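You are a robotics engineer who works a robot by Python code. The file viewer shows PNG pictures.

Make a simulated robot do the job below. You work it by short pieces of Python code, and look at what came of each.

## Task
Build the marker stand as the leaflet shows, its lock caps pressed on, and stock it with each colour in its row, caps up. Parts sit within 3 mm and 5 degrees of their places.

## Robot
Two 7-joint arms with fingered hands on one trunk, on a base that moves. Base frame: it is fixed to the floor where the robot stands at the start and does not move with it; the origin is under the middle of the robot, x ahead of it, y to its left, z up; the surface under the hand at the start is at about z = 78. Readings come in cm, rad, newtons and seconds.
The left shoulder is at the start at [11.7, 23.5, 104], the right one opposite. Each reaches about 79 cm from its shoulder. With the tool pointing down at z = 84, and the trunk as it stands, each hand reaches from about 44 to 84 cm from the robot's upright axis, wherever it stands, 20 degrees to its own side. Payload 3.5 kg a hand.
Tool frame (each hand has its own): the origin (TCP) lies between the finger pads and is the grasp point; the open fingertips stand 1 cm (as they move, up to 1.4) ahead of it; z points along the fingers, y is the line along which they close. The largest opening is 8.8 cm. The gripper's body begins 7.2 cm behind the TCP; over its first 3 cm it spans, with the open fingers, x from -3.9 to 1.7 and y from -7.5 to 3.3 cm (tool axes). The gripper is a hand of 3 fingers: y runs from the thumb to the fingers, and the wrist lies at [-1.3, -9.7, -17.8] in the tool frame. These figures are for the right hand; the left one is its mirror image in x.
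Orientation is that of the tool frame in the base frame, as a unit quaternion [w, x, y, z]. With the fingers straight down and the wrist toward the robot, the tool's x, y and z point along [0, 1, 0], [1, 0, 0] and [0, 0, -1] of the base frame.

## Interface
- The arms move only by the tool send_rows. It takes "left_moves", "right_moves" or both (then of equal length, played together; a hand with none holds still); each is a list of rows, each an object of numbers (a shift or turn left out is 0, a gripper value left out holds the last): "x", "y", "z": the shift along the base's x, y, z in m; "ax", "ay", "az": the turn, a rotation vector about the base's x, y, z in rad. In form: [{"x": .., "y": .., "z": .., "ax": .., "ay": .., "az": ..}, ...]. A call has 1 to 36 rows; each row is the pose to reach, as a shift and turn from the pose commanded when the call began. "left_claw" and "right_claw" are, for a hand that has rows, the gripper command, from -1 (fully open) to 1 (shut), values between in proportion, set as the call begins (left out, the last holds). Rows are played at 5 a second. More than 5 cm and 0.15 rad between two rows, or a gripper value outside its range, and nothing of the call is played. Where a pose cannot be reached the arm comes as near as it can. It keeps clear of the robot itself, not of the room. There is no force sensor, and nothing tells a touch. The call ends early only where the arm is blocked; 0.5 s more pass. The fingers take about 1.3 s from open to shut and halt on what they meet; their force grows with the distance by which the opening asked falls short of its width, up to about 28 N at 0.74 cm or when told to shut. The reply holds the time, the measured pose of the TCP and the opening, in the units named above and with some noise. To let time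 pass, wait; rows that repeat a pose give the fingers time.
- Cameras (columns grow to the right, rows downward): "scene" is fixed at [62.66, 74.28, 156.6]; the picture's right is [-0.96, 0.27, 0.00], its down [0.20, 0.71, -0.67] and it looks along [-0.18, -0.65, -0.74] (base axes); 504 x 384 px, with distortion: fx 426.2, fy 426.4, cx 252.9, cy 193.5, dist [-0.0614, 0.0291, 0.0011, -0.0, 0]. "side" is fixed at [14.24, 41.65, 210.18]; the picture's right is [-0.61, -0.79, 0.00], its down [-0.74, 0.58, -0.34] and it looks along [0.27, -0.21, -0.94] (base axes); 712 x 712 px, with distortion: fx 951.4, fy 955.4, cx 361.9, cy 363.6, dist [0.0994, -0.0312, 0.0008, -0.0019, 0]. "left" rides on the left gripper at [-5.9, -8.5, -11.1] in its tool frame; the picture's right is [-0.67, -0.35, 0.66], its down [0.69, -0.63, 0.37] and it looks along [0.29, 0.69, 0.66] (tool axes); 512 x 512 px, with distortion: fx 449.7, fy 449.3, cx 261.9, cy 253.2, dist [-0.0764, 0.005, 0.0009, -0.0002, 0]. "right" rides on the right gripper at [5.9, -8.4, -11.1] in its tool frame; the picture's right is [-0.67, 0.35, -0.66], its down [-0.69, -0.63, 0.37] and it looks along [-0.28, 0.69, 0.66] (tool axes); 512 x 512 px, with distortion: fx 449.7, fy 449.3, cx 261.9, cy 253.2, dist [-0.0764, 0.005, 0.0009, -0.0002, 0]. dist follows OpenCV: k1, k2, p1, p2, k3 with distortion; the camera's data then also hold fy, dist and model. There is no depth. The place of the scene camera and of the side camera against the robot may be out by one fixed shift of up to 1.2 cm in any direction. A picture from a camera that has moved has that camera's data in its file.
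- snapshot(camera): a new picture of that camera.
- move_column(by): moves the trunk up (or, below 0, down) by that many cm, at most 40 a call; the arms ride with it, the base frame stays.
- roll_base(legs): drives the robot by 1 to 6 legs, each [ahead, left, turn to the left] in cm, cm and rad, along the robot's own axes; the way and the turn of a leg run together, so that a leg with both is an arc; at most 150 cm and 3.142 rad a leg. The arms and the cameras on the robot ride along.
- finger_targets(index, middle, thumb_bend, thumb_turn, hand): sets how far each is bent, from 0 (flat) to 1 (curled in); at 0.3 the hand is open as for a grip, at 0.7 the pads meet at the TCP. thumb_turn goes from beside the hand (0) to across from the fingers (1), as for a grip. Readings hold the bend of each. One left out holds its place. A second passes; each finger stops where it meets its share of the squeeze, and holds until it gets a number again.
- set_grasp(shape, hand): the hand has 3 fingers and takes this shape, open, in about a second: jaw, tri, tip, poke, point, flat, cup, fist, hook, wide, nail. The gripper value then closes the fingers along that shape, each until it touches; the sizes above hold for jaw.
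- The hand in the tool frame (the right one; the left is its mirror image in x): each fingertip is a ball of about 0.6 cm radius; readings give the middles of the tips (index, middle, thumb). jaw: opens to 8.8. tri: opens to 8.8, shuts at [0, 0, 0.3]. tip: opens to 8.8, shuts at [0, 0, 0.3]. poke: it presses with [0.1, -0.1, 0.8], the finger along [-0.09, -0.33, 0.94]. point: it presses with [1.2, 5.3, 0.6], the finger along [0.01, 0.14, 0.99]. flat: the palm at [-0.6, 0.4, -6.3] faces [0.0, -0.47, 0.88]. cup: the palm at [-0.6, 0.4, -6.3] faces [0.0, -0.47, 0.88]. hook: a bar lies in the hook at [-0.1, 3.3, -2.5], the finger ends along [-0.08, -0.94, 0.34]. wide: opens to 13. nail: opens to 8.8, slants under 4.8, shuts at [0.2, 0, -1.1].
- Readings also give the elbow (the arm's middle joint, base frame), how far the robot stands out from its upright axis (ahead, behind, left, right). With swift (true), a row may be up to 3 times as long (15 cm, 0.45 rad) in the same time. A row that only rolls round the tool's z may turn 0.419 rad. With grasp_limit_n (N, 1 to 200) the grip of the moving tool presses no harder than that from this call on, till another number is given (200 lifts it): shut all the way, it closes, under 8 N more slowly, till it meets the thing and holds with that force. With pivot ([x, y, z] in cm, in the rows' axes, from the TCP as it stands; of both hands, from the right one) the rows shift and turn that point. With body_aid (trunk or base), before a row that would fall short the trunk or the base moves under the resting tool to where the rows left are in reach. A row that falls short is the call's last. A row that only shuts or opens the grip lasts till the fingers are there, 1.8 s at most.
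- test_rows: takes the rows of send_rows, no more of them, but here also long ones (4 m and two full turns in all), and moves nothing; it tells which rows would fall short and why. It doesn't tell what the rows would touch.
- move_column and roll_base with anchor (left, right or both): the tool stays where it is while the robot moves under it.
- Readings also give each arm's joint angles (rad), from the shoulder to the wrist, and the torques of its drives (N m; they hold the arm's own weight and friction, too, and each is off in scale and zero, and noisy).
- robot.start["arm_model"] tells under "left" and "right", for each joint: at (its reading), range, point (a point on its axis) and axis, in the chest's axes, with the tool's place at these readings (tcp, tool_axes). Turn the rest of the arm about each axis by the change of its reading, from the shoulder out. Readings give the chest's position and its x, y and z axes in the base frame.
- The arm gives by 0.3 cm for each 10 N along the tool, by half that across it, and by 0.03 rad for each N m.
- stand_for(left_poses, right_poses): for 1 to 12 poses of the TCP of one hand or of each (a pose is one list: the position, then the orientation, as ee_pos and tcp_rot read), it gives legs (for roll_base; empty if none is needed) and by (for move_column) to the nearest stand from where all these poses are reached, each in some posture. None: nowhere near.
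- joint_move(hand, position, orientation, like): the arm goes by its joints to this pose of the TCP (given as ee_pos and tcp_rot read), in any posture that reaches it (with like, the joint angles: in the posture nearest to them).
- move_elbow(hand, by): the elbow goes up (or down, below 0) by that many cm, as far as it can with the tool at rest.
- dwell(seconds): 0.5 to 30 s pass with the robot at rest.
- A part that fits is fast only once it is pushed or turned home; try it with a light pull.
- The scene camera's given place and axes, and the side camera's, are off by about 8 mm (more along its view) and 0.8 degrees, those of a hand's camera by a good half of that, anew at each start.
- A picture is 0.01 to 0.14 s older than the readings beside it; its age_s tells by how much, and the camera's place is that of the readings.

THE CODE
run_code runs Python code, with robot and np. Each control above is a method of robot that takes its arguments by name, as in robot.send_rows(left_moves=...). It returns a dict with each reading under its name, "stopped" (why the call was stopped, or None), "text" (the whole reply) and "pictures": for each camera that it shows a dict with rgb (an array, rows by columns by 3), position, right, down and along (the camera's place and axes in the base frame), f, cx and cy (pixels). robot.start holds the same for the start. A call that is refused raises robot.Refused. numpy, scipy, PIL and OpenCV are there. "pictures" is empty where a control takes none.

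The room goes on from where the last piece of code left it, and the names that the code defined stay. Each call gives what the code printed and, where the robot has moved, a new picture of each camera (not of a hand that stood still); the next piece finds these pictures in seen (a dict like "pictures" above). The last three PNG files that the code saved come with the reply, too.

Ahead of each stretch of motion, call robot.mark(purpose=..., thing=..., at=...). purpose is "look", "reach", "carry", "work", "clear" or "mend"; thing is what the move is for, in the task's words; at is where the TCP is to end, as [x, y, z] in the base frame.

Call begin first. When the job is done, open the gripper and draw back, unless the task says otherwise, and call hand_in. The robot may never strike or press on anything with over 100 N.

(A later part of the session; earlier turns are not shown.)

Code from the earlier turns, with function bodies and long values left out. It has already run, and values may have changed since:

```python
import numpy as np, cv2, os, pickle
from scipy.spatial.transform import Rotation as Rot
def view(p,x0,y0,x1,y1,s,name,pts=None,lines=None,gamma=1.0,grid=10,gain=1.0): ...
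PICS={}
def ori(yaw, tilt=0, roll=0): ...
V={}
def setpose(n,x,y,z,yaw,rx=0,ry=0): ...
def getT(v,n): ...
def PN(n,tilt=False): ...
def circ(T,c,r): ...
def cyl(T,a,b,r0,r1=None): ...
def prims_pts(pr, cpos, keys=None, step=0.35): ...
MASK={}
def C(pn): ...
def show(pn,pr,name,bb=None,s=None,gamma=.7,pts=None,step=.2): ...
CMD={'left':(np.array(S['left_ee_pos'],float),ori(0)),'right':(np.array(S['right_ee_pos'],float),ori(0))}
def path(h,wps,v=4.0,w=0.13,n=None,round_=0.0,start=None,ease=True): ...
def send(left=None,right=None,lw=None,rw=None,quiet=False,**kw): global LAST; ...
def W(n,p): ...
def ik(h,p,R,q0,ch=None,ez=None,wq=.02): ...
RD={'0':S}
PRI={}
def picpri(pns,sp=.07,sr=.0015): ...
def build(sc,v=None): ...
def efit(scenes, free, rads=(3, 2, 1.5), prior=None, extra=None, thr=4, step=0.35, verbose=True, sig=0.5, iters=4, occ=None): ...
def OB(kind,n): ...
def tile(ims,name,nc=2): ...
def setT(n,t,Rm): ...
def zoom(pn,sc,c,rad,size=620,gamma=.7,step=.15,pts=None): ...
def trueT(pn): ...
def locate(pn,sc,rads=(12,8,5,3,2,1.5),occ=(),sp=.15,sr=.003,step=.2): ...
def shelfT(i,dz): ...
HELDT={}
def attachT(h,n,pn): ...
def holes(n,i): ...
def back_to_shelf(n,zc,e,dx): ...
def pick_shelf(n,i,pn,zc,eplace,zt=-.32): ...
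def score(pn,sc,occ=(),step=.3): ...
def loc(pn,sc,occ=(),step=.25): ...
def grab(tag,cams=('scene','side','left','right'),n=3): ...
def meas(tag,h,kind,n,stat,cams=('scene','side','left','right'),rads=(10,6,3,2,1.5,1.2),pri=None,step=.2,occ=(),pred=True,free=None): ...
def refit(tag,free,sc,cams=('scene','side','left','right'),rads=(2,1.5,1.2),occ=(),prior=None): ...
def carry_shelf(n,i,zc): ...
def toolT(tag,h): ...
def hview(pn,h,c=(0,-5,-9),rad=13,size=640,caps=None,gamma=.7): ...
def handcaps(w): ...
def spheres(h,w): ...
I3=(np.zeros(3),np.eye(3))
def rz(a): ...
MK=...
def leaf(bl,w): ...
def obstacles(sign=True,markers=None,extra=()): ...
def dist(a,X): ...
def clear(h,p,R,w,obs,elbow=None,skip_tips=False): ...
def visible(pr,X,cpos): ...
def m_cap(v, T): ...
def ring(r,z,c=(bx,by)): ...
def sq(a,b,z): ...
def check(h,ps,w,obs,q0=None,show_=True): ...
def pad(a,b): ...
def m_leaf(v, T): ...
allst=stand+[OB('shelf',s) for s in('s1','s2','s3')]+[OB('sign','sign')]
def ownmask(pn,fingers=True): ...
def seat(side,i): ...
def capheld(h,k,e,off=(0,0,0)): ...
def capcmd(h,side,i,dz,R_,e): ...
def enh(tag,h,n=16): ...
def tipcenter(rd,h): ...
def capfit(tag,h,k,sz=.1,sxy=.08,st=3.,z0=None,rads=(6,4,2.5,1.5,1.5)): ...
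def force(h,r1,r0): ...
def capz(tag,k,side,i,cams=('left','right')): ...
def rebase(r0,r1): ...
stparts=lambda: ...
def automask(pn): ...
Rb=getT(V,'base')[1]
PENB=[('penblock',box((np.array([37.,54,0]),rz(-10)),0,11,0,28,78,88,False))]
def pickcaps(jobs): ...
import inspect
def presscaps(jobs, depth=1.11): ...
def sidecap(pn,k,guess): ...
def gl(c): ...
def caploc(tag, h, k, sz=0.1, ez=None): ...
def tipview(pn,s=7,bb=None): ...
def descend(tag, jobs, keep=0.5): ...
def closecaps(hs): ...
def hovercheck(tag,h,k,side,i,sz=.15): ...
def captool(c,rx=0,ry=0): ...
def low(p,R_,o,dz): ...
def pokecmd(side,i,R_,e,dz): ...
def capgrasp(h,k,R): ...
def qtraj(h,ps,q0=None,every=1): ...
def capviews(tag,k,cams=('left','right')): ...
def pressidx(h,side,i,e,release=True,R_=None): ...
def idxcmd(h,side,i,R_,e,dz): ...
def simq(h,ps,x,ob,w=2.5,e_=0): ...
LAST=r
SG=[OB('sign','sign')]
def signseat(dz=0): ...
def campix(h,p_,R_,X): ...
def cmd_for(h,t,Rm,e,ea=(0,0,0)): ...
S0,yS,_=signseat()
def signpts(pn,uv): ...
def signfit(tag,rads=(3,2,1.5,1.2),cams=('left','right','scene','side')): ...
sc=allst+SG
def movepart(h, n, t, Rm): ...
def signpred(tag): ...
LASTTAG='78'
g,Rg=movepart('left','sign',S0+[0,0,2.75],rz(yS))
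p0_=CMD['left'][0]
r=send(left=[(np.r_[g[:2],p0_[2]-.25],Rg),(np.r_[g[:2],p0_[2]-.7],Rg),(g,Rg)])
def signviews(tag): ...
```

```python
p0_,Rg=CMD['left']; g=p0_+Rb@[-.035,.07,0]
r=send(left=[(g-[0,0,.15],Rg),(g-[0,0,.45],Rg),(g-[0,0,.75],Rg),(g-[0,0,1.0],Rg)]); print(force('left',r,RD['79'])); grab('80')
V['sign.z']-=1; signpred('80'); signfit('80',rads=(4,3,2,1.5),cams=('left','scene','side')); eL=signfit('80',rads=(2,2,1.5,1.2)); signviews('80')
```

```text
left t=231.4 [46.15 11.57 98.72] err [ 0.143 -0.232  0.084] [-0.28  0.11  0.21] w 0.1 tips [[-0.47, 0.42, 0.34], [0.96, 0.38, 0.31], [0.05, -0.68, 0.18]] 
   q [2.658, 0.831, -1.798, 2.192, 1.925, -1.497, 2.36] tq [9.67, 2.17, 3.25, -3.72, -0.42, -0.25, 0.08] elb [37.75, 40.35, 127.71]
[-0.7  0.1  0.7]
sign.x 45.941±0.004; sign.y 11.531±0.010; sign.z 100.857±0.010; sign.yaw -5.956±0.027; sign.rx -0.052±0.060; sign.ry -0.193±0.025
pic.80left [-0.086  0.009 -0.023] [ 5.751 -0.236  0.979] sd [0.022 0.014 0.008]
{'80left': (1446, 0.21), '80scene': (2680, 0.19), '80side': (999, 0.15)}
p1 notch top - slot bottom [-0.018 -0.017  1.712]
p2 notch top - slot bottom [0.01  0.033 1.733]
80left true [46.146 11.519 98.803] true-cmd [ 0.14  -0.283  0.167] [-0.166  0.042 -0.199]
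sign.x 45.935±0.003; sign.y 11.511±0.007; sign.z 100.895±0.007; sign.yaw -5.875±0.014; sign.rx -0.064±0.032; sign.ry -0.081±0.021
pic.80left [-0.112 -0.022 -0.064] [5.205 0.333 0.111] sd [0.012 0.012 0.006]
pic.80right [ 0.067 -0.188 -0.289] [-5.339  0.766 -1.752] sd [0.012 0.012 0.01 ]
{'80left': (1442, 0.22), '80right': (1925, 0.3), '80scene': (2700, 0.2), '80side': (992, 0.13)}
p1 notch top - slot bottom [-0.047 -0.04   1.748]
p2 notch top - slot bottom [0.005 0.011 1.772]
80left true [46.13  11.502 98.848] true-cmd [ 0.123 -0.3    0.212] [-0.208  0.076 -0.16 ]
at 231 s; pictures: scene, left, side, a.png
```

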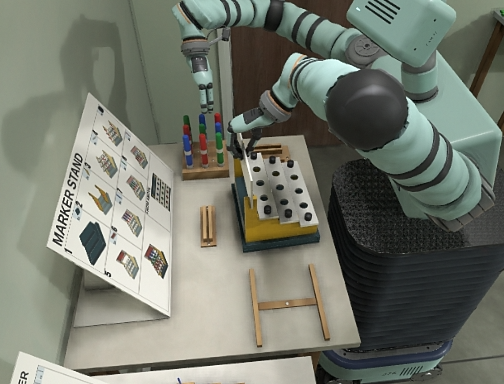

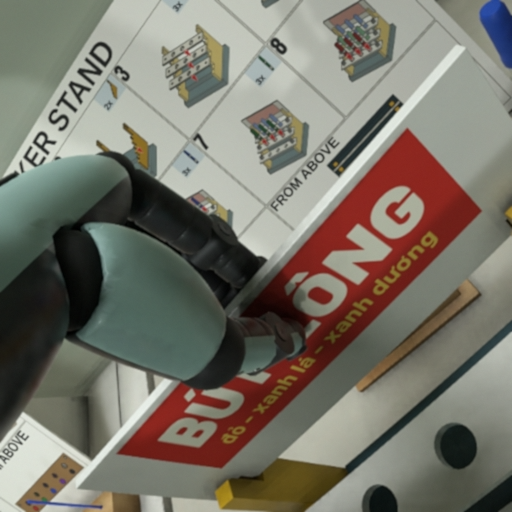

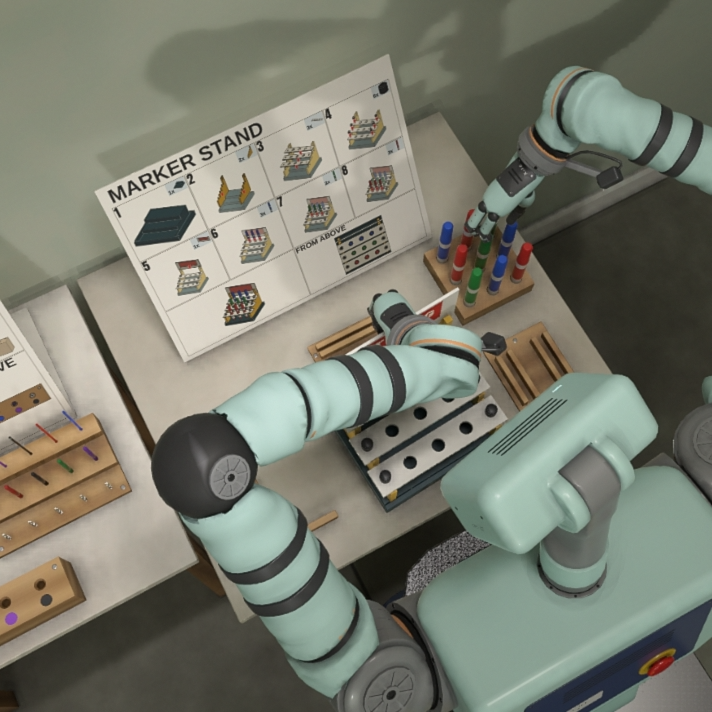

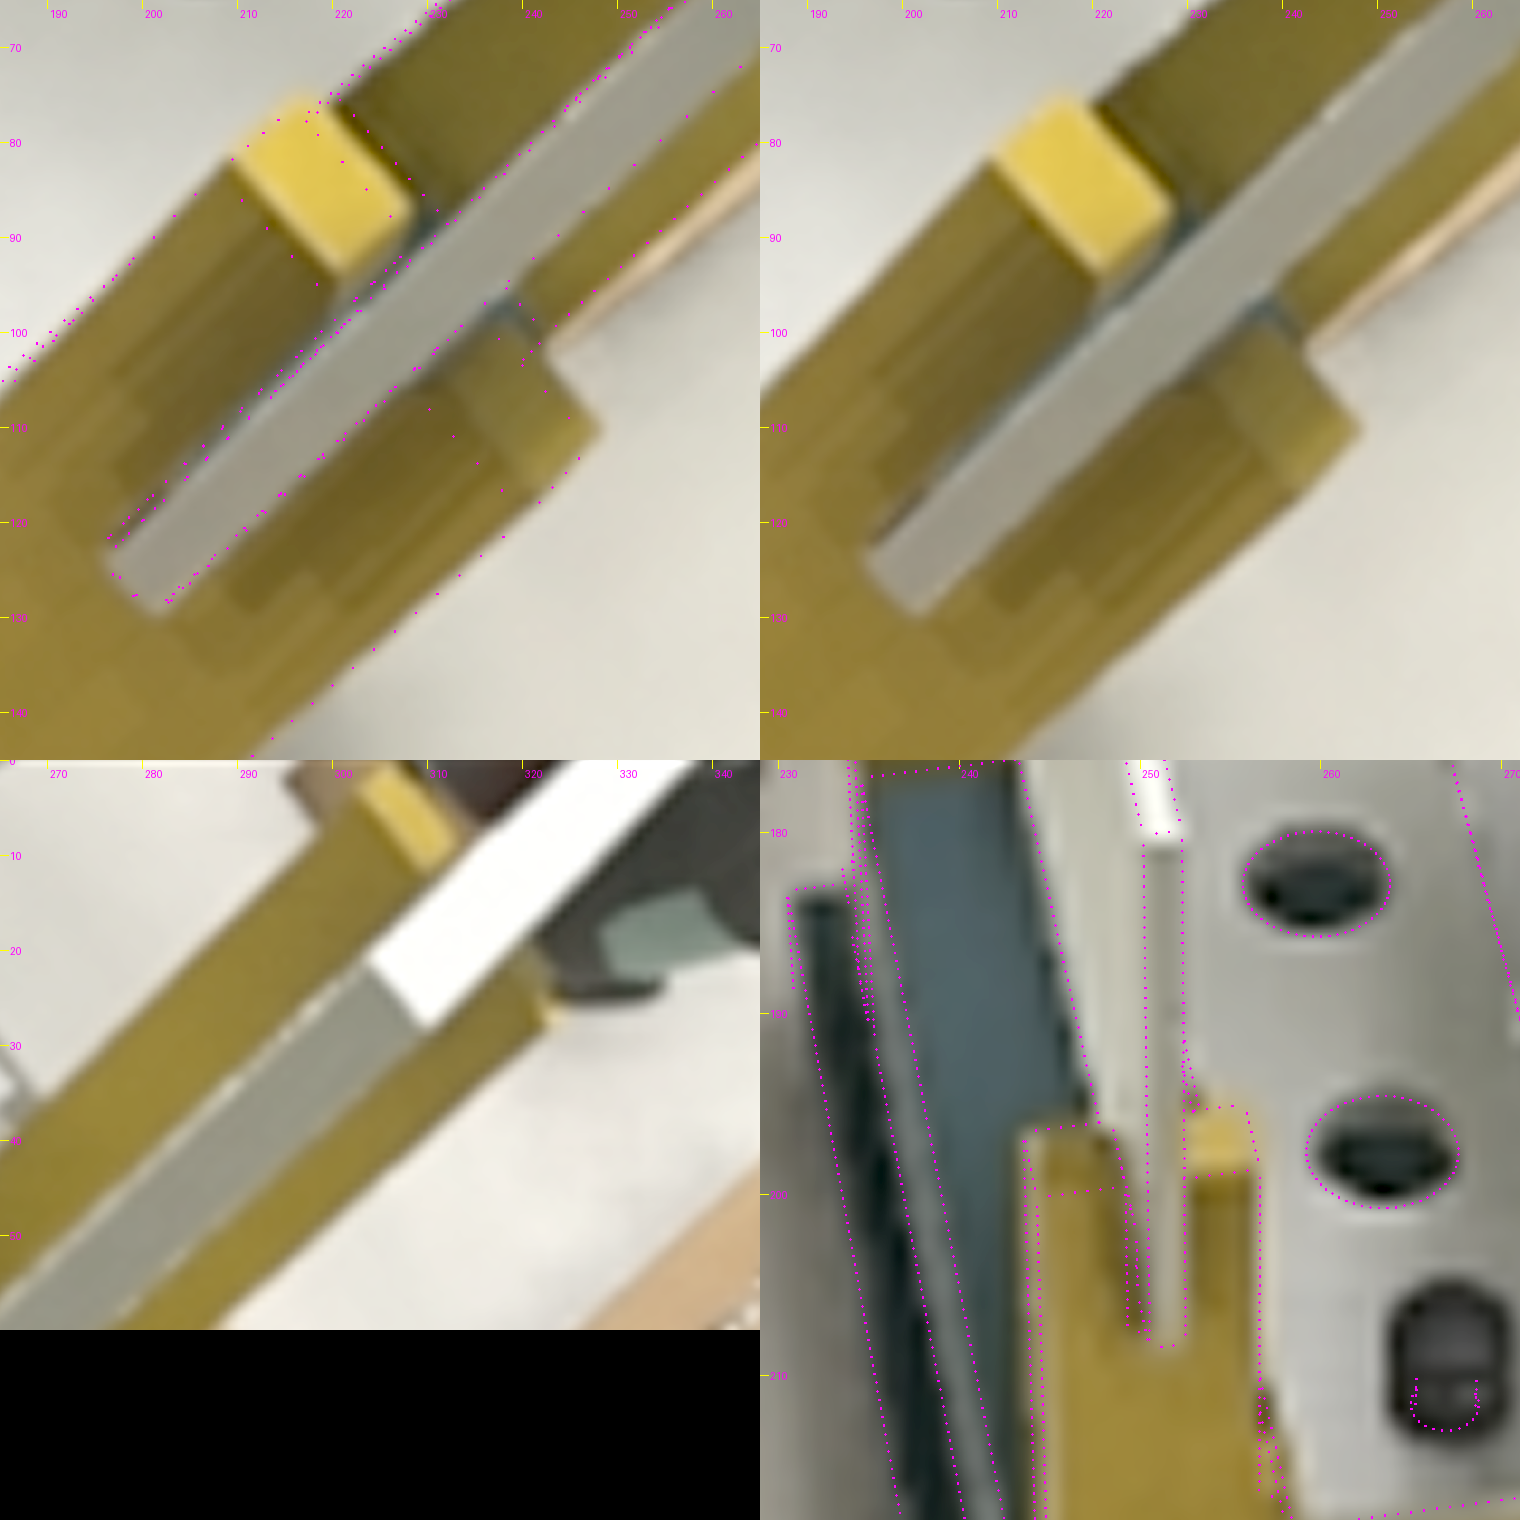

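```python
p0_,Rg=CMD['left']; g=p0_+Rb@[.02,.015,0]-[0,0,1.95]
r=send(left=path('left',[(g,Rg,.45)],n=5)); print(force('left',r,RD['80'])); grab('81')
V['sign.z']-=1.75; signpred('81'); signfit('81',rads=(5,3,2,1.5),cams=('left','scene','side')); eL=signfit('81',rads=(2,2,1.5,1.2))
tile([show('81'+c,build(sc),None,bb=bb,s=s,gamma=.6) for c,bb,s in(('right',[150,0,350,200],3.8),('left',[0,0,512,512],1.5))],'a.png')
```

```text
left t=232.8 [46.26 11.64 97.17] err [ 0.232 -0.175  0.484] [-0.28  0.11  0.21] w 0.11 tips [[-0.47, 0.42, 0.34], [0.96, 0.38, 0.31], [0.05, -0.68, 0.18]] 
   q [2.627, 0.812, -1.817, 2.211, 1.866, -1.485, 2.403] tq [8.28, 1.46, 2.06, -2.87, -0.15, -0.05, 0.07] elb [38.64, 39.48, 127.28]
[-0.9  0.2  4.5]
sign.x 46.065±0.004; sign.y 11.601±0.009; sign.z 99.123±0.009; sign.yaw -6.198±0.029; sign.rx 0.029±0.060; sign.ry 0.670±0.027
pic.81left [-0.088  0.055 -0.094] [7.177 1.017 3.102] sd [0.021 0.013 0.008]
{'81left': (1440, 0.22), '81scene': (2667, 0.2), '81side': (1003, 0.16)}
p1 notch top - slot bottom [ 0.029  0.076 -0.01 ]
p2 notch top - slot bottom [-0.015  0.125 -0.013]
81left true [46.24  11.572 97.036] true-cmd [ 0.212 -0.243  0.35 ] [-0.174 -0.006 -0.24 ]
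sign.x 46.060±0.003; sign.y 11.594±0.006; sign.z 99.120±0.006; sign.yaw -6.148±0.016; sign.rx 0.049±0.038; sign.ry 0.627±0.021
pic.81left [-0.07   0.05  -0.096] [6.93  0.222 2.709] sd [0.014 0.012 0.006]
pic.81right [ 0.052 -0.181 -0.303] [-4.575  1.669 -3.569] sd [0.014 0.012 0.011]
{'81left': (1432, 0.21), '81right': (1712, 0.33), '81scene': (2663, 0.2), '81side': (996, 0.16)}
p1 notch top - slot bottom [ 0.023  0.071 -0.01 ]
p2 notch top - slot bottom [-0.006  0.12  -0.019]
81left true [46.237 11.566 97.033] true-cmd [ 0.209 -0.249  0.347] [-0.164 -0.037 -0.199]
at 233 s; pictures: scene, left, side, a.png
```

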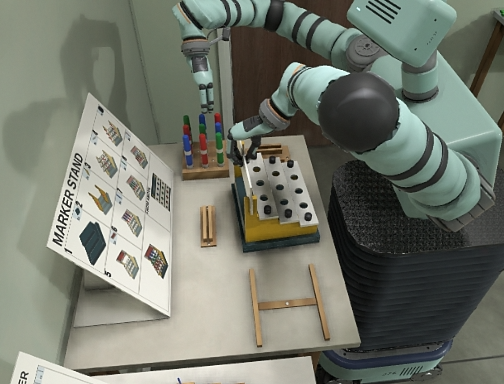

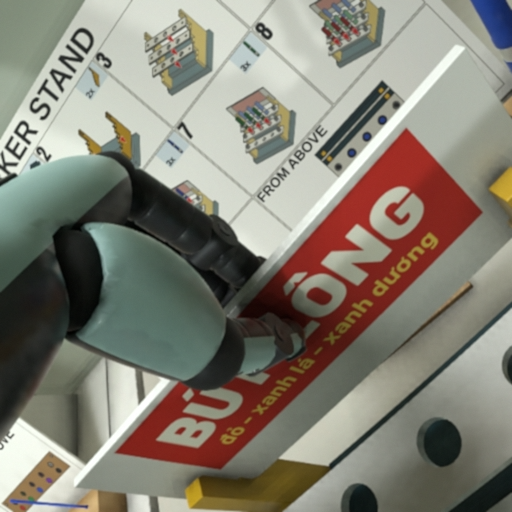

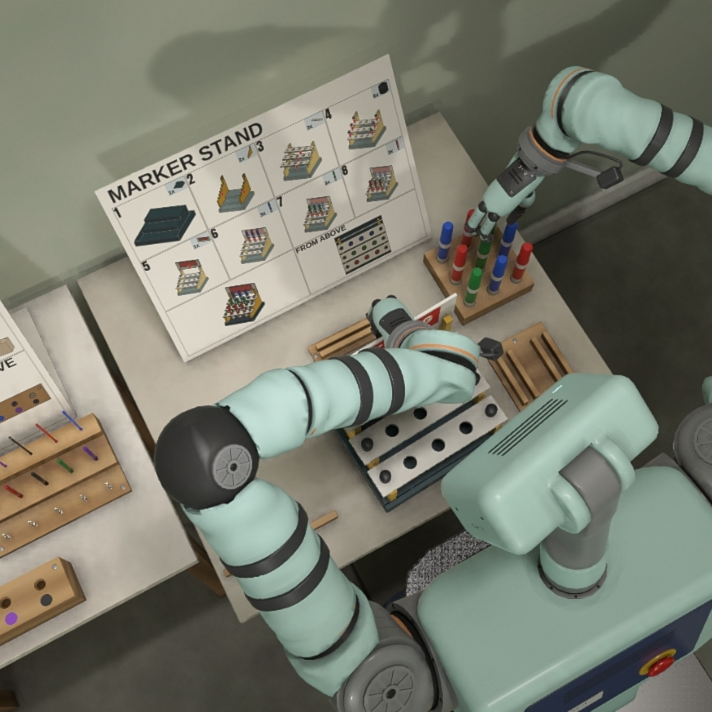

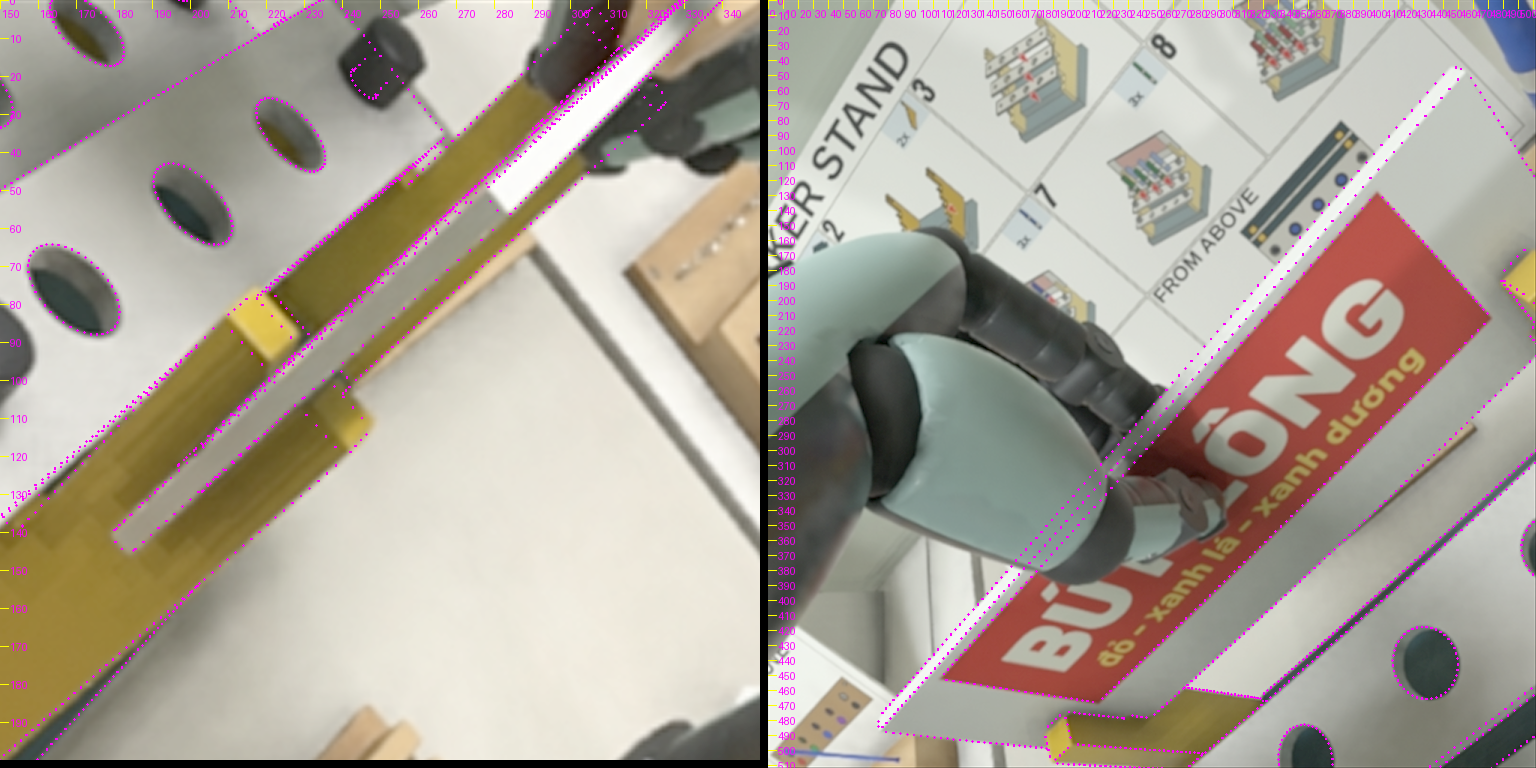

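```python
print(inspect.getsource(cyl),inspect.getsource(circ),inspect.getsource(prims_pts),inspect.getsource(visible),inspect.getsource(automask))
print(MK)
a_=np.mean([robot.snapshot(camera='right')['pictures']['right']['rgb'].astype(np.float32) for i in range(8)],0).astype(np.uint8)
tile([view(a_,0,240,290,512,4,None,gamma=.7,grid=20),view(C('59right'),170,400,460,512,4,None,gamma=.7,grid=20)],'a.png',1)
```

```text
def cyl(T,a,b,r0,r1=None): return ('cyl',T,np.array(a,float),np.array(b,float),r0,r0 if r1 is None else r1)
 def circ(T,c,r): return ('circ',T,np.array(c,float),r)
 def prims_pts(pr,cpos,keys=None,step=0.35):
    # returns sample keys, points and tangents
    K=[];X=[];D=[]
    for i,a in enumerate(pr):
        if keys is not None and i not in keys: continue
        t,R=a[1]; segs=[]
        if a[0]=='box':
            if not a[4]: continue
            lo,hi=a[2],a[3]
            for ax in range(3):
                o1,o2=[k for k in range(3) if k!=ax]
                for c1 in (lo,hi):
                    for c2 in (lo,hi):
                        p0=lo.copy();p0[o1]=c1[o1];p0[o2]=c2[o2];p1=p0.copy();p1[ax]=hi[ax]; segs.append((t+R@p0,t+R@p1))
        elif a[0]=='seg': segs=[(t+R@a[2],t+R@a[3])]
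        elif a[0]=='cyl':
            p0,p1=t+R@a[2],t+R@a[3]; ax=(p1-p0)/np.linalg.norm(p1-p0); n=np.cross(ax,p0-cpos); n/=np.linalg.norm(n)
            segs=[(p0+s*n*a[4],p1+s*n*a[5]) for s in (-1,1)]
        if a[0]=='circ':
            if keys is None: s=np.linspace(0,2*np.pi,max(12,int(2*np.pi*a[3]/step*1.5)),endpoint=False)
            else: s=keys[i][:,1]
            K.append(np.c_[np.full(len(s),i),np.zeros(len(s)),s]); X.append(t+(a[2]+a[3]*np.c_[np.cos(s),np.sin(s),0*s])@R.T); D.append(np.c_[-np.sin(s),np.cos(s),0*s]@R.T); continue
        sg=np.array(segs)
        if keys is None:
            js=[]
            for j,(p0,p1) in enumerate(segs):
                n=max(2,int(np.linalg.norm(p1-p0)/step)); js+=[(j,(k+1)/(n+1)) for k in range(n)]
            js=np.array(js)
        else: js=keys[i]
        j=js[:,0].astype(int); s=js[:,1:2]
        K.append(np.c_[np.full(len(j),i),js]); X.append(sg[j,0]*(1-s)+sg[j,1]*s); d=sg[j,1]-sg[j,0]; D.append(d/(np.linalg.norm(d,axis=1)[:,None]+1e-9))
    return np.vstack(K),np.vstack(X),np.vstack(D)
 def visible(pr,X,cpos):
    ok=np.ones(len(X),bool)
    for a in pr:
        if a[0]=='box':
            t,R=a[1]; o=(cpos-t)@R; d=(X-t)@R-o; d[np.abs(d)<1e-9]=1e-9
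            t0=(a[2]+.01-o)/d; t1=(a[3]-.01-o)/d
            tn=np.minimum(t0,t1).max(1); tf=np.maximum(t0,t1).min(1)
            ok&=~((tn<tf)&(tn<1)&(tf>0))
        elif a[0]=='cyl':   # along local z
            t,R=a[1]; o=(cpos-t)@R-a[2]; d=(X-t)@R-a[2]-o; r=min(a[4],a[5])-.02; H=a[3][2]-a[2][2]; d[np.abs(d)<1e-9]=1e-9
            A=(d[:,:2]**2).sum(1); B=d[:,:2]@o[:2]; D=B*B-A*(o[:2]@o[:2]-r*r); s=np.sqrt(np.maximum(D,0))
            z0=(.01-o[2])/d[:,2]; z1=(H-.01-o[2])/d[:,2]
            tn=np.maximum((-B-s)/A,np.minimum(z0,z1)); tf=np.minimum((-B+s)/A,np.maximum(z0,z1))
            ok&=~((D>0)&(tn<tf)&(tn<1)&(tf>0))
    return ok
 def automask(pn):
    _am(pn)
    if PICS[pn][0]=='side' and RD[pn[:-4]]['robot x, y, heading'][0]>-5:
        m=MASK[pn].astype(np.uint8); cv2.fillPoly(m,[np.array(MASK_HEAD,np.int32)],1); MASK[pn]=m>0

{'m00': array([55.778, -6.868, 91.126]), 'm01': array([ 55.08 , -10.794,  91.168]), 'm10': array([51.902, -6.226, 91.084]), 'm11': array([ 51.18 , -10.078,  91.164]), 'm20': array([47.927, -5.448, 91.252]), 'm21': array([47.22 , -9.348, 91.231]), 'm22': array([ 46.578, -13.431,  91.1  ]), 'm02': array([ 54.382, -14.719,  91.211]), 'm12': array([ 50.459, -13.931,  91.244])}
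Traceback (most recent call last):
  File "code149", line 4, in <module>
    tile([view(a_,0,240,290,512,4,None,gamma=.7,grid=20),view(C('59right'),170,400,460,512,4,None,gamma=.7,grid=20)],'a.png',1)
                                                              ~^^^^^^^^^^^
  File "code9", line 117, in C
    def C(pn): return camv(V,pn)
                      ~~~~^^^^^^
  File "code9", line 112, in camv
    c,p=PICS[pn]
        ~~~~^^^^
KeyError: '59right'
at 233 s; pictures: none, as the robot has not moved
```

```python
tile([view(a_,0,240,290,512,3.5,None,gamma=.7,grid=20),view(C('64right'),170,400,460,512,3.5,None,gamma=.7,grid=20)],'a.png',1)
view(C('37right'),0,0,512,512,1.8,'b.png',gamma=.7,grid=50);
```

```text
at 233 s; pictures: a.png, b.png
```

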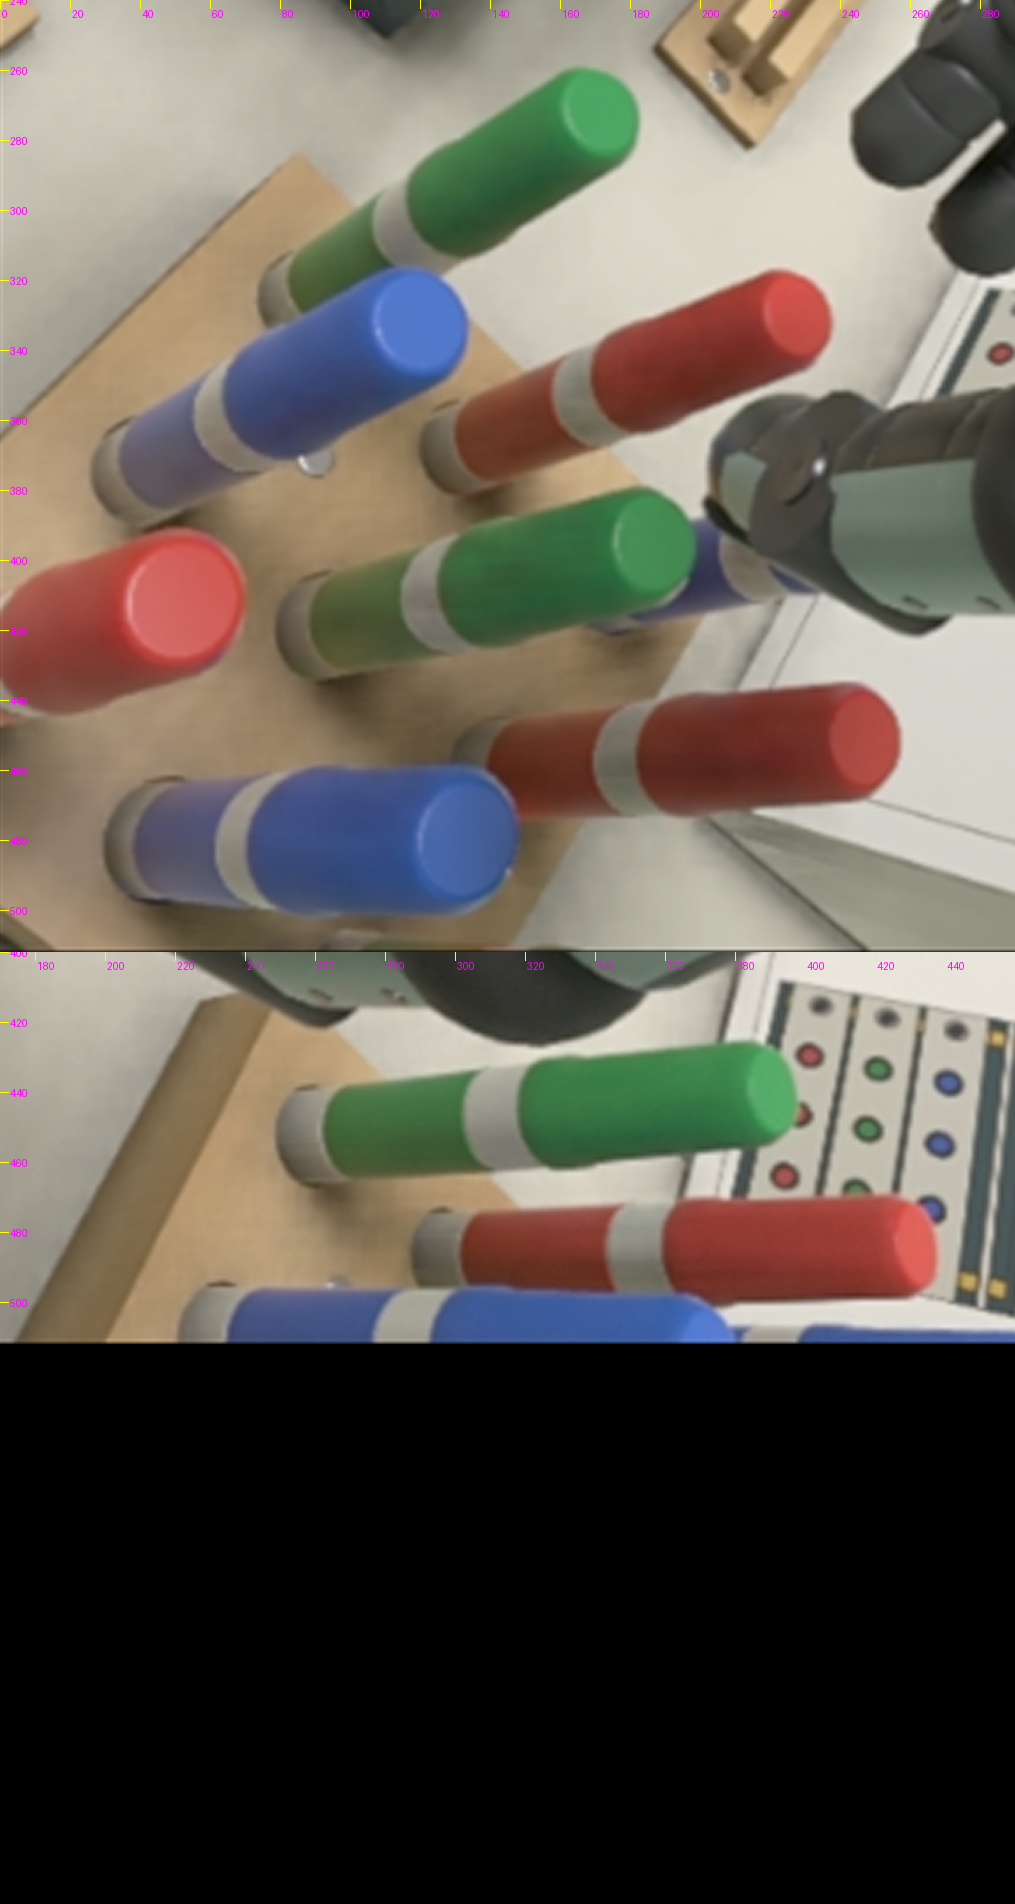

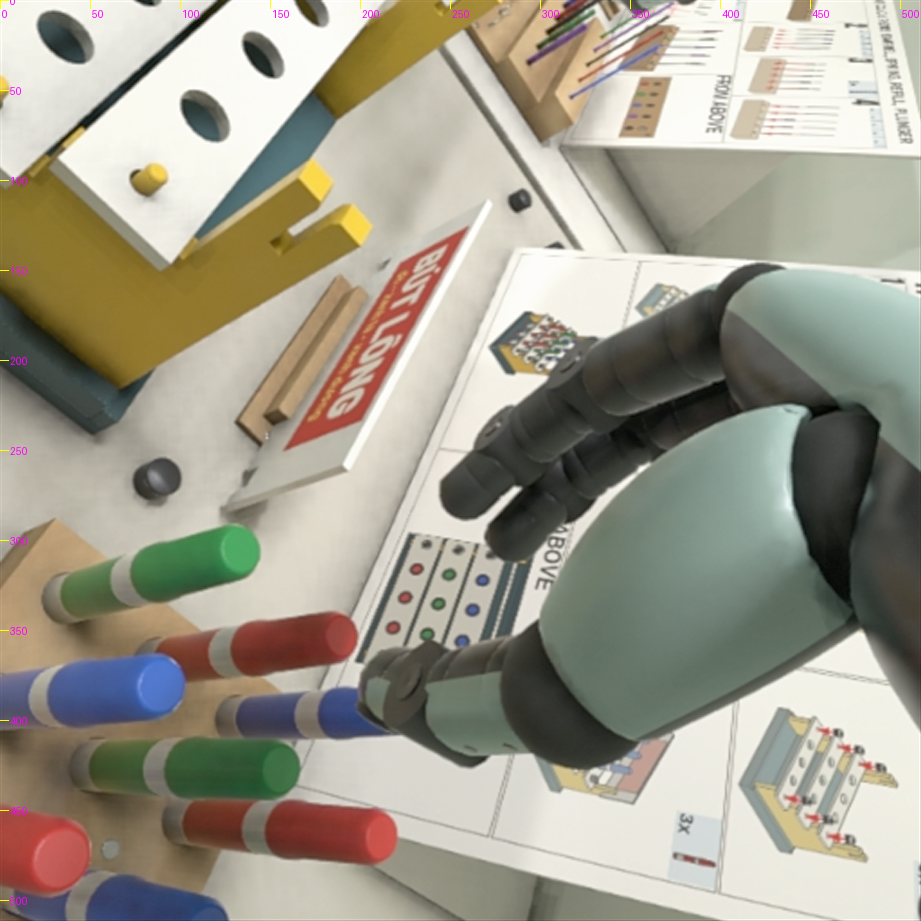

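```python
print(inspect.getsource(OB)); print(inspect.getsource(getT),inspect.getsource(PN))
V.update(M_r=.76,M_r0=.81,M_r1=.68,M_rt=.6,M_c=4.3,M_a=5.5,M_b=9.1,M_L=12.4,M_e=10.05,M_re=.68)
def m_marker(v,T,inblock=True):
    g=lambda k:v['M_'+k]; lo=g('e') if inblock else g('L')
    o=[cyl(T,[0,0,-g('c')+.5],[0,0,-.12],g('r0'),g('r1')),cyl(T,[0,0,-g('c')],[0,0,-g('c')+.5],g('r0')),cyl(T,[0,0,-lo+(0 if inblock else .1)],[0,0,-g('c')],g('r')),
       circ(T,[0,0,-.1],g('r1')-.01),circ(T,[0,0,-g('c')],g('r0')-.01),circ(T,[0,0,-g('a')],g('r')),circ(T,[0,0,-g('b')],g('r'))]
    if not inblock: o+=[circ(T,[0,0,-lo],g('re'))]
    return o
def MO(k,inblock=True): return lambda v:m_marker(v,getT(v,k),inblock)
for k,p_ in MK.items(): setpose(k,*p_,0)
MKS=[MO(k) for k in MK]
pns=['81right','64right','37right','51side','51scene','2side','1scene']
for pn in pns:
    if PICS[pn][0]=='right': ownmask(pn)
    else: MASK.pop(pn,None)
free=[k+'.'+a for k in MK for a in('x','y','z','rx','ry')]+['M_r','M_r0','M_r1','M_c','M_a','M_b']
pr={**PRI,**{k+'.'+a:s for k in MK for a,s in(('x',.2),('y',.2),('z',(91.18,.03)),('rx',1.),('ry',1.))},'M_r':.05,'M_r0':.05,'M_r1':.05,'M_c':.4,'M_a':.4,'M_b':.4}
efit({pn:MKS for pn in pns},free,rads=(4,3,2),step=.25,prior=pr,verbose=False,iters=2,sig=.8)
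pp=picpri(['81right','64right','37right'],.05,.002); pr.update({k:PRI[k] for k in pp})
for k in MK: pr[k+'.z']=.05
efit({pn:MKS+(allst if PICS[pn][0]=='right' else []) for pn in pns},free+pp,rads=(3,2,1.5),step=.25,prior=pr,iters=3,sig=.6)
tile([show('81right',build(MKS),None,bb=[0,240,290,512],s=3,gamma=.7,step=.1),show('37right',build(MKS),None,bb=[0,270,260,512],s=3.3,gamma=.7,step=.1),show('64right',build(MKS),None,bb=[200,400,460,512],s=3.3,gamma=.7,step=.1),zoom('2side',MKS,MK['m11']-[0,0,5],10,size=800)],'a.png')
```

```text
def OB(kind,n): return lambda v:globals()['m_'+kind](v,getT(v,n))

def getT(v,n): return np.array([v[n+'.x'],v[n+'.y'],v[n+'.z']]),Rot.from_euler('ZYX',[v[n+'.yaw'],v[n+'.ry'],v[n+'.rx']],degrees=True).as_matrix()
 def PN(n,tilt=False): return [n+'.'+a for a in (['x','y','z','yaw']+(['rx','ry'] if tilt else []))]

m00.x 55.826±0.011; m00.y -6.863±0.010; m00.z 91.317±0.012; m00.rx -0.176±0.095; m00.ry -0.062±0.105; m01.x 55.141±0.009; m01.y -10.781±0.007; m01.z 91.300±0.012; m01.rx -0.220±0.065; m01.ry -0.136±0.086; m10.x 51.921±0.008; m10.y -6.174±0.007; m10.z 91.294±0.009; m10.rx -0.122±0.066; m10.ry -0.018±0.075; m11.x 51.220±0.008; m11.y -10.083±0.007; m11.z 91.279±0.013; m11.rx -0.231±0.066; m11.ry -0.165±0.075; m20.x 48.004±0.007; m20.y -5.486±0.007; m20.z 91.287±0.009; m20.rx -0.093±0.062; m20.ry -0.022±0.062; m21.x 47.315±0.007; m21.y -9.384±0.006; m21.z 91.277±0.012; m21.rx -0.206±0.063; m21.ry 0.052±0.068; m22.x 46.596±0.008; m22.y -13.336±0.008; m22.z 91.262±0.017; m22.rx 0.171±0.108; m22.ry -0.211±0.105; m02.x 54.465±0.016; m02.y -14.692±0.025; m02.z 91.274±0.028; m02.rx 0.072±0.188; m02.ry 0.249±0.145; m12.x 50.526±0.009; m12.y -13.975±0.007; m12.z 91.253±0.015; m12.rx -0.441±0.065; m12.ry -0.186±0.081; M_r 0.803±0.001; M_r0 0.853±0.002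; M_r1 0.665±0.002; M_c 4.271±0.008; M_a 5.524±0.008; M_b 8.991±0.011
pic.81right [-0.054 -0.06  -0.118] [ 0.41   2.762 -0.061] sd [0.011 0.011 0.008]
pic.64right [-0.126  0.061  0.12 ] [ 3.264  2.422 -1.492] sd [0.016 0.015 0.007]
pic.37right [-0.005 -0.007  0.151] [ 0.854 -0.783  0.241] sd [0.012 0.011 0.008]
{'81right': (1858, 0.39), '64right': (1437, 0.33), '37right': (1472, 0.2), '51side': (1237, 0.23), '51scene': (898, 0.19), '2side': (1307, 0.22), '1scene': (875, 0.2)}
at 233 s; pictures: a.png
```

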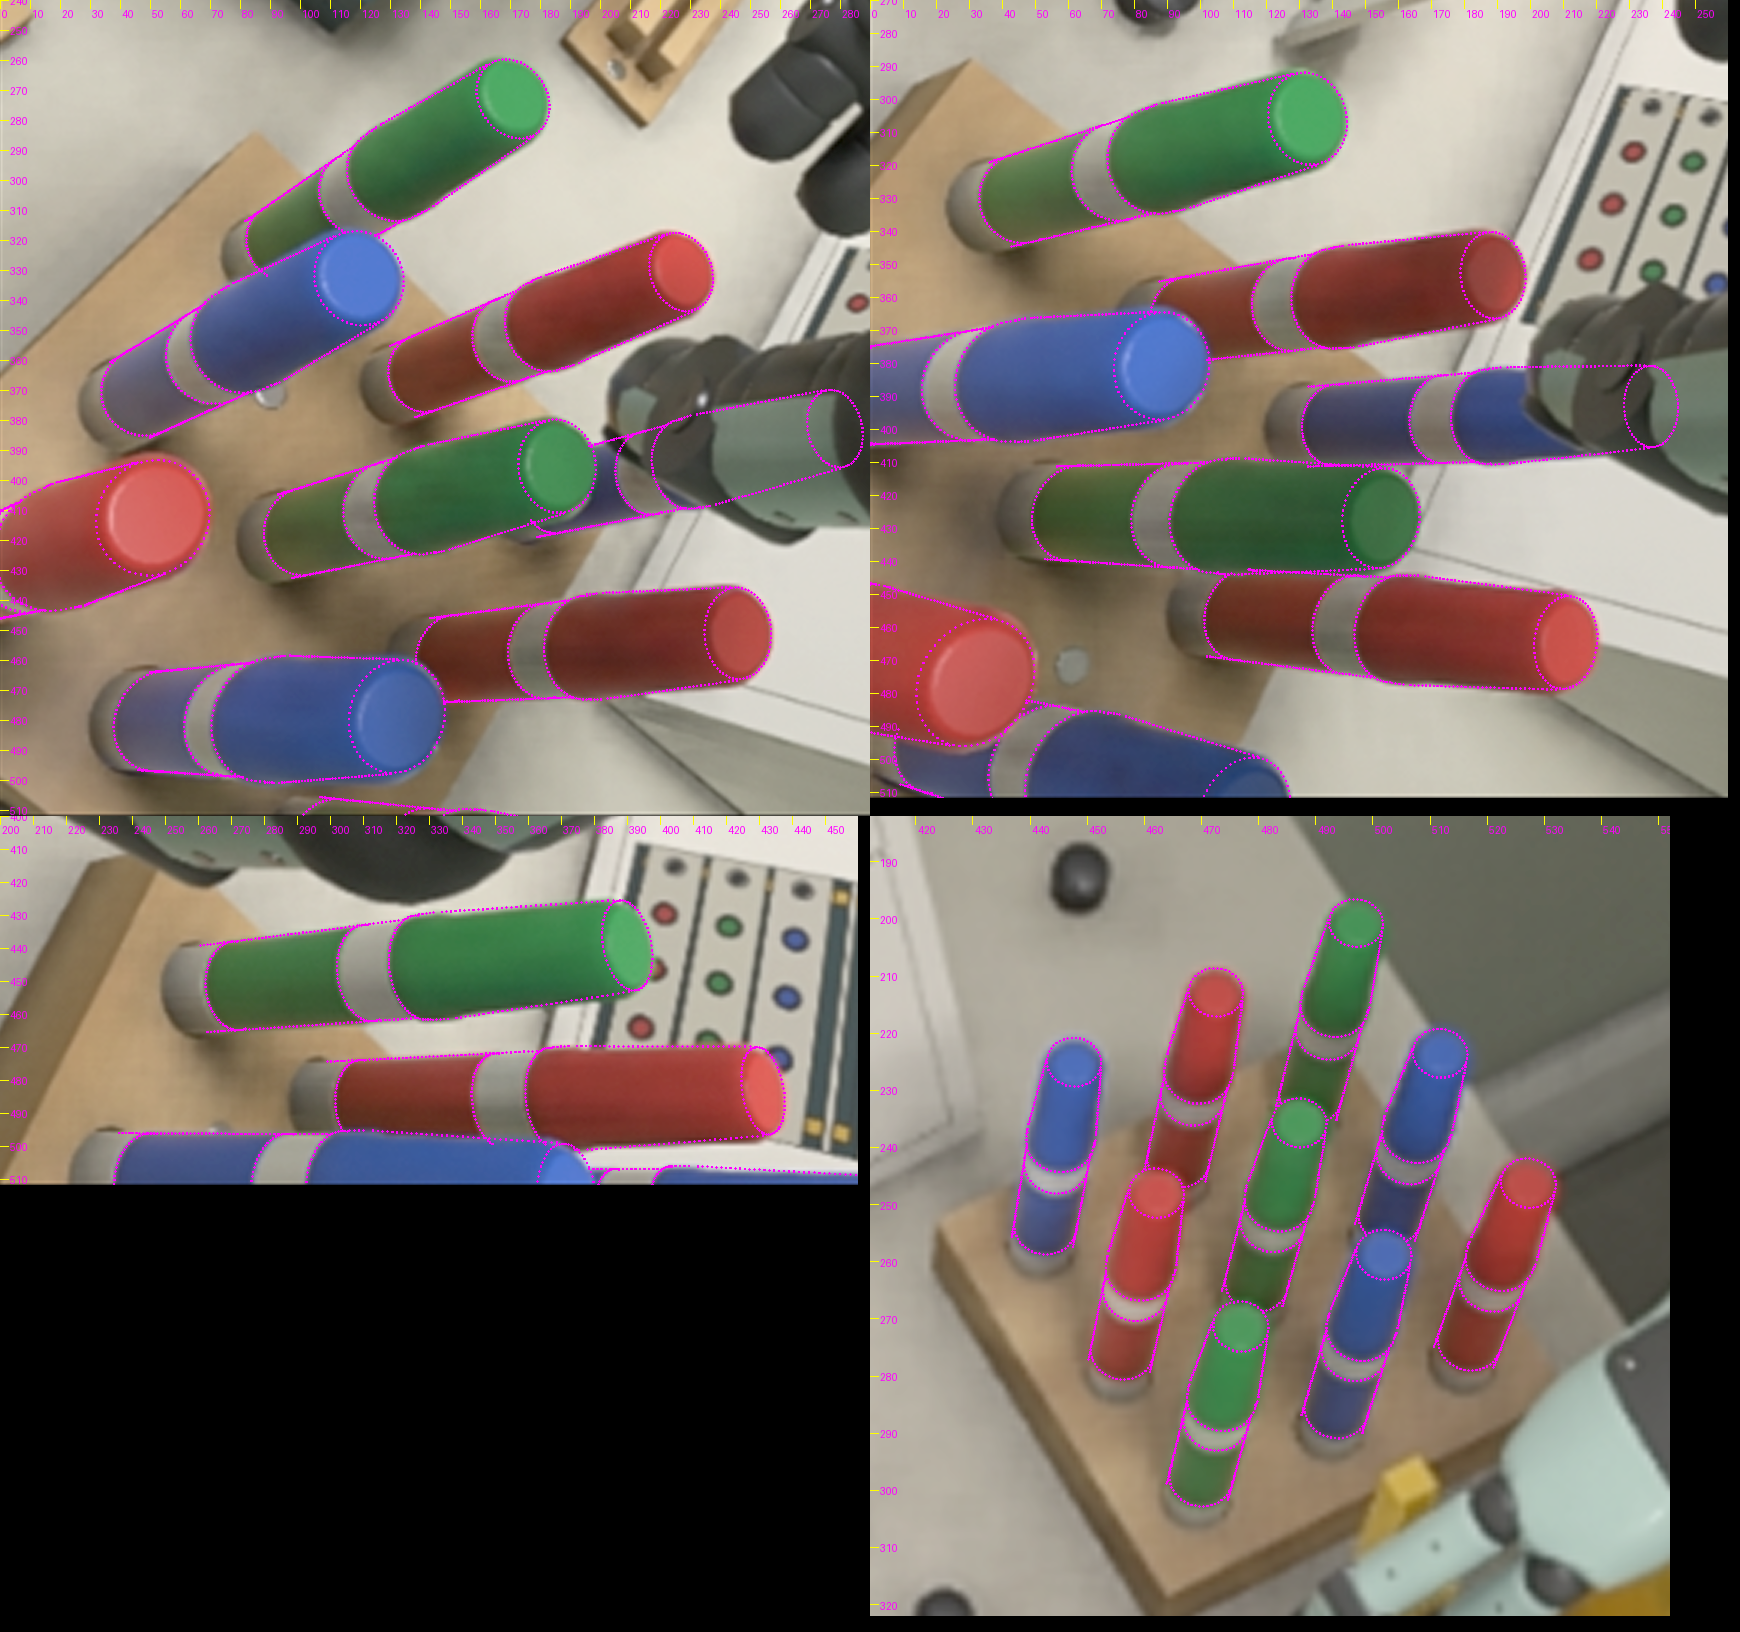

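```python
for k in MK: MK[k]=W(k,[0,0,0]); V[k+'.z']=91.285; setT(k+'_0',*getT(V,k))
print({k:round(float(v),3) for k,v in V.items() if k[:2] in('S_','B_')})
def hole(i,j): return W('s%d'%(i+1),[0,j*V['S_p'] if 'S_p' in V else j*4.477,0])
FL=[78.287+z for z in(2.24,4.27,6.3)]
print([[hole(i,j).round(2) for j in(1,0,-1)] for i in range(3)])
GD=1.7
def mobs(k): 
    t,Rm=getT(V,k); return [(k,cyl(I3,t-[0,0,11],t-[0,0,3],.83)),(k,cyl(I3,t-[0,0,3],t-[0,0,.6],.76))]
def allobs(skip=()):
    o=obstacles(markers=[],extra=PENB)+[('caps',cyl(I3,seat(s_,i_),seat(s_,i_)+[0,0,.6],.8)) for s_ in(1,-1) for i_ in range(3)]
    for k in MK:
        if k not in skip: o+=mobs(k)
    return o
PLAN=[('m21',2,1),('m12',2,0),('m00',2,-1),('m20',1,1),('m11',1,0),('m02',1,-1),('m22',0,1),('m10',0,0),('m01',0,-1)]
sv=dict(V); q=np.array(LAST['right_joint angles'])
for k,i,j in PLAN:
    ob=allobs([k]); a_=[(y,clear('right',W(k,[0,0,-GD]),ori(y),3.,ob)[0]) for y in(25,35,45,55,65,75)]
    top_=np.r_[hole(i,j)[:2],FL[i]+12.5]; b_=[]
    for y in(45,55,65,75,85,95):
        x,e,pts=ik('right',top_-[0,0,GD],ori(y),q,wq=.01,ez=106); b_.append((y,clear('right',top_-[0,0,GD],ori(y),2.8,ob,elbow=pts[3])[0],round(x[3],2),round(e,1)))
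    print(k,'pick',a_,'\n    place',[(a,float(b),float(c),float(d)) for a,b,c,d in b_]); setpose(k,*top_,0)
V.update(sv)
```

```text
{'B_L': 8.772, 'B_W': 9.912, 'B_H': 2.287, 'B_Hs': 2.702, 'B_l': 8.005, 'B_w': 7.877, 'B_wo': 9.007, 'B_x1': -3.515, 'B_x2': 0.948, 'B_x3': 7.868, 'B_h0': 1.215, 'B_h1': 2.242, 'B_h2': 4.275, 'B_h3': 6.3, 'S_w': 2.008, 'S_l': 9.951, 'S_t': 0.596, 'S_a': 8.45, 'S_b': 4.477, 'S_r0': 0.388, 'S_r1': 0.893, 'B_x0': -7.88}
[[array([34.05, 17.34, 85.68]), array([33.57, 12.89, 85.68]), array([33.09,  8.44, 85.69])], [array([38.58, 16.81, 87.67]), array([38.1 , 12.36, 87.67]), array([37.61,  7.91, 87.68])], [array([42.98, 16.35, 89.67]), array([42.49, 11.9 , 89.67]), array([42.  ,  7.45, 89.67])]]
m21 pick [(25, -0.19), (35, 0.39), (45, 0.18), (55, -0.18), (65, -0.36), (75, -0.28)] 
    place [(45, -0.62, 2.15, 0.0), (55, -0.19, 2.11, 0.0), (65, 0.33, 2.07, 0.0), (75, 0.91, 2.01, 0.0), (85, 1.35, 1.94, 0.0), (95, 1.56, 1.87, 0.0)]
m12 pick [(25, -0.17), (35, 0.41), (45, 0.18), (55, -0.18), (65, -0.36), (75, -0.23)] 
    place [(45, -0.6, 2.24, 0.0), (55, -0.18, 2.2, 0.0), (65, 0.26, 2.15, 0.0), (75, 0.27, 2.09, 0.0), (85, 0.16, 2.02, 0.0), (95, -0.2, 1.95, 0.0)]
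m00 pick [(25, 0.78), (35, 1.26), (45, 0.78), (55, 0.32), (65, -0.07), (75, -0.32)] 
    place [(45, -0.59, 2.31, 0.0), (55, -0.17, 2.26, 0.0), (65, 0.26, 2.21, 0.0), (75, 0.27, 2.15, 0.0), (85, 0.16, 2.08, 0.0), (95, -0.2, 2.01, 0.0)]
m20 pick [(25, -0.19), (35, 0.38), (45, 0.92), (55, 1.37), (65, 1.77), (75, 2.16)] 
    place [(45, 0.83, 2.3, 0.0), (55, 1.41, 2.27, 0.0), (65, 1.9, 2.23, 0.0), (75, 2.27, 2.18, 0.0), (85, 2.66, 2.12, 0.0), (95, 2.22, 2.06, 0.0)]
m11 pick [(25, -0.18), (35, 0.39), (45, 0.18), (55, -0.17), (65, -0.34), (75, -0.22)] 
    place [(45, 0.77, 2.4, 0.0), (55, 0.43, 2.37, 0.0), (65, 0.26, 2.32, 0.0), (75, 0.27, 2.27, 0.0), (85, 0.16, 2.21, 0.0), (95, -0.2, 2.14, 0.0)]
m02 pick [(25, 1.13), (35, 0.64), (45, 0.18), (55, -0.17), (65, -0.35), (75, -0.23)] 
    place [(45, 0.77, 2.48, 0.0), (55, 0.43, 2.44, 0.0), (65, 0.26, 2.39, 0.0), (75, 0.27, 2.33, 0.0), (85, 0.16, 2.27, 0.0), (95, -0.2, 2.2, 0.0)]
m22 pick [(25, 3.78), (35, 3.72), (45, 3.86), (55, 3.93), (65, 3.74), (75, 3.75)] 
    place [(45, 0.97, 2.44, 0.0), (55, 1.55, 2.42, 0.0), (65, 2.05, 2.39, 0.0), (75, 2.43, 2.34, 0.0), (85, 2.81, 2.29, 0.0), (95, 2.38, 2.23, 0.0)]
m10 pick [(25, 3.41), (35, 3.81), (45, 4.2), (55, 3.79), (65, 3.31), (75, 2.83)] 
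    place [(45, 0.77, 2.49, 1.1), (55, 0.44, 2.49, 0.6), (65, 0.26, 2.48, 0.0), (75, 0.27, 2.43, 0.0), (85, 0.17, 2.38, 0.0), (95, -0.2, 2.32, 0.0)]
m01 pick [(25, 6.32), (35, 6.37), (45, 6.53), (55, 6.81), (65, 7.04), (75, 7.29)] 
    place [(45, 0.77, 2.49, 2.7), (55, 0.44, 2.49, 2.0), (65, 0.26, 2.49, 1.1), (75, 0.27, 2.49, 0.2), (85, 0.17, 2.44, 0.0), (95, -0.2, 2.38, 0.0)]
at 233 s; pictures: none, as the robot has not moved
```

```python
ownmask('73left'); ML=MASK['73left']
res=[]
for x_ in(39,41,43,45):
  for y_ in(28,31,34):
    for z_ in(92,96,100):
      for yw in(-105,-96,-85,-75,-60):
        p_=np.array([x_,y_,z_],float); R_=ori(yw); ok=0; dd=[]
        for i in range(3):
            for j in(1,0,-1):
                for dz in(0,3):
                    u=campix('left',p_,R_,hole(i,j)+[0,0,dz]); dd.append(u[2])
                    ok+= 15<u[0]<497 and 15<u[1]<497 and not ML[int(u[1])-12:int(u[1])+12,int(u[0])-12:int(u[0])+12].any()
        cam_=p_+R_.apply([-5.9,-8.4,-11.1]); wr_=p_+R_.apply([1.3,-9.7,-17.8]); dsh=np.linalg.norm(wr_-[11.8,40,104])
        if dsh>32: res.append((ok,-np.mean(dd).round(1),x_,y_,z_,yw,cam_.round(1).tolist()))
res.sort(reverse=True); print(*res[:8],sep='\n')
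```

```text
(18, np.float64(-27.9), 43, 28, 96, -85, [36.4, 35.9, 107.1])
(18, np.float64(-29.0), 45, 28, 96, -96, [40.0, 37.0, 107.1])
(18, np.float64(-29.9), 43, 31, 96, -85, [36.4, 38.9, 107.1])
(18, np.float64(-30.6), 43, 28, 100, -85, [36.4, 35.9, 111.1])
(18, np.float64(-30.7), 43, 31, 100, -75, [35.1, 37.6, 111.1])
(18, np.float64(-31.0), 45, 31, 96, -96, [40.0, 40.0, 107.1])
(18, np.float64(-31.9), 45, 31, 100, -85, [38.4, 38.9, 111.1])
(18, np.float64(-32.0), 45, 28, 100, -96, [40.0, 37.0, 111.1])
at 233 s; pictures: none, as the robot has not moved
```

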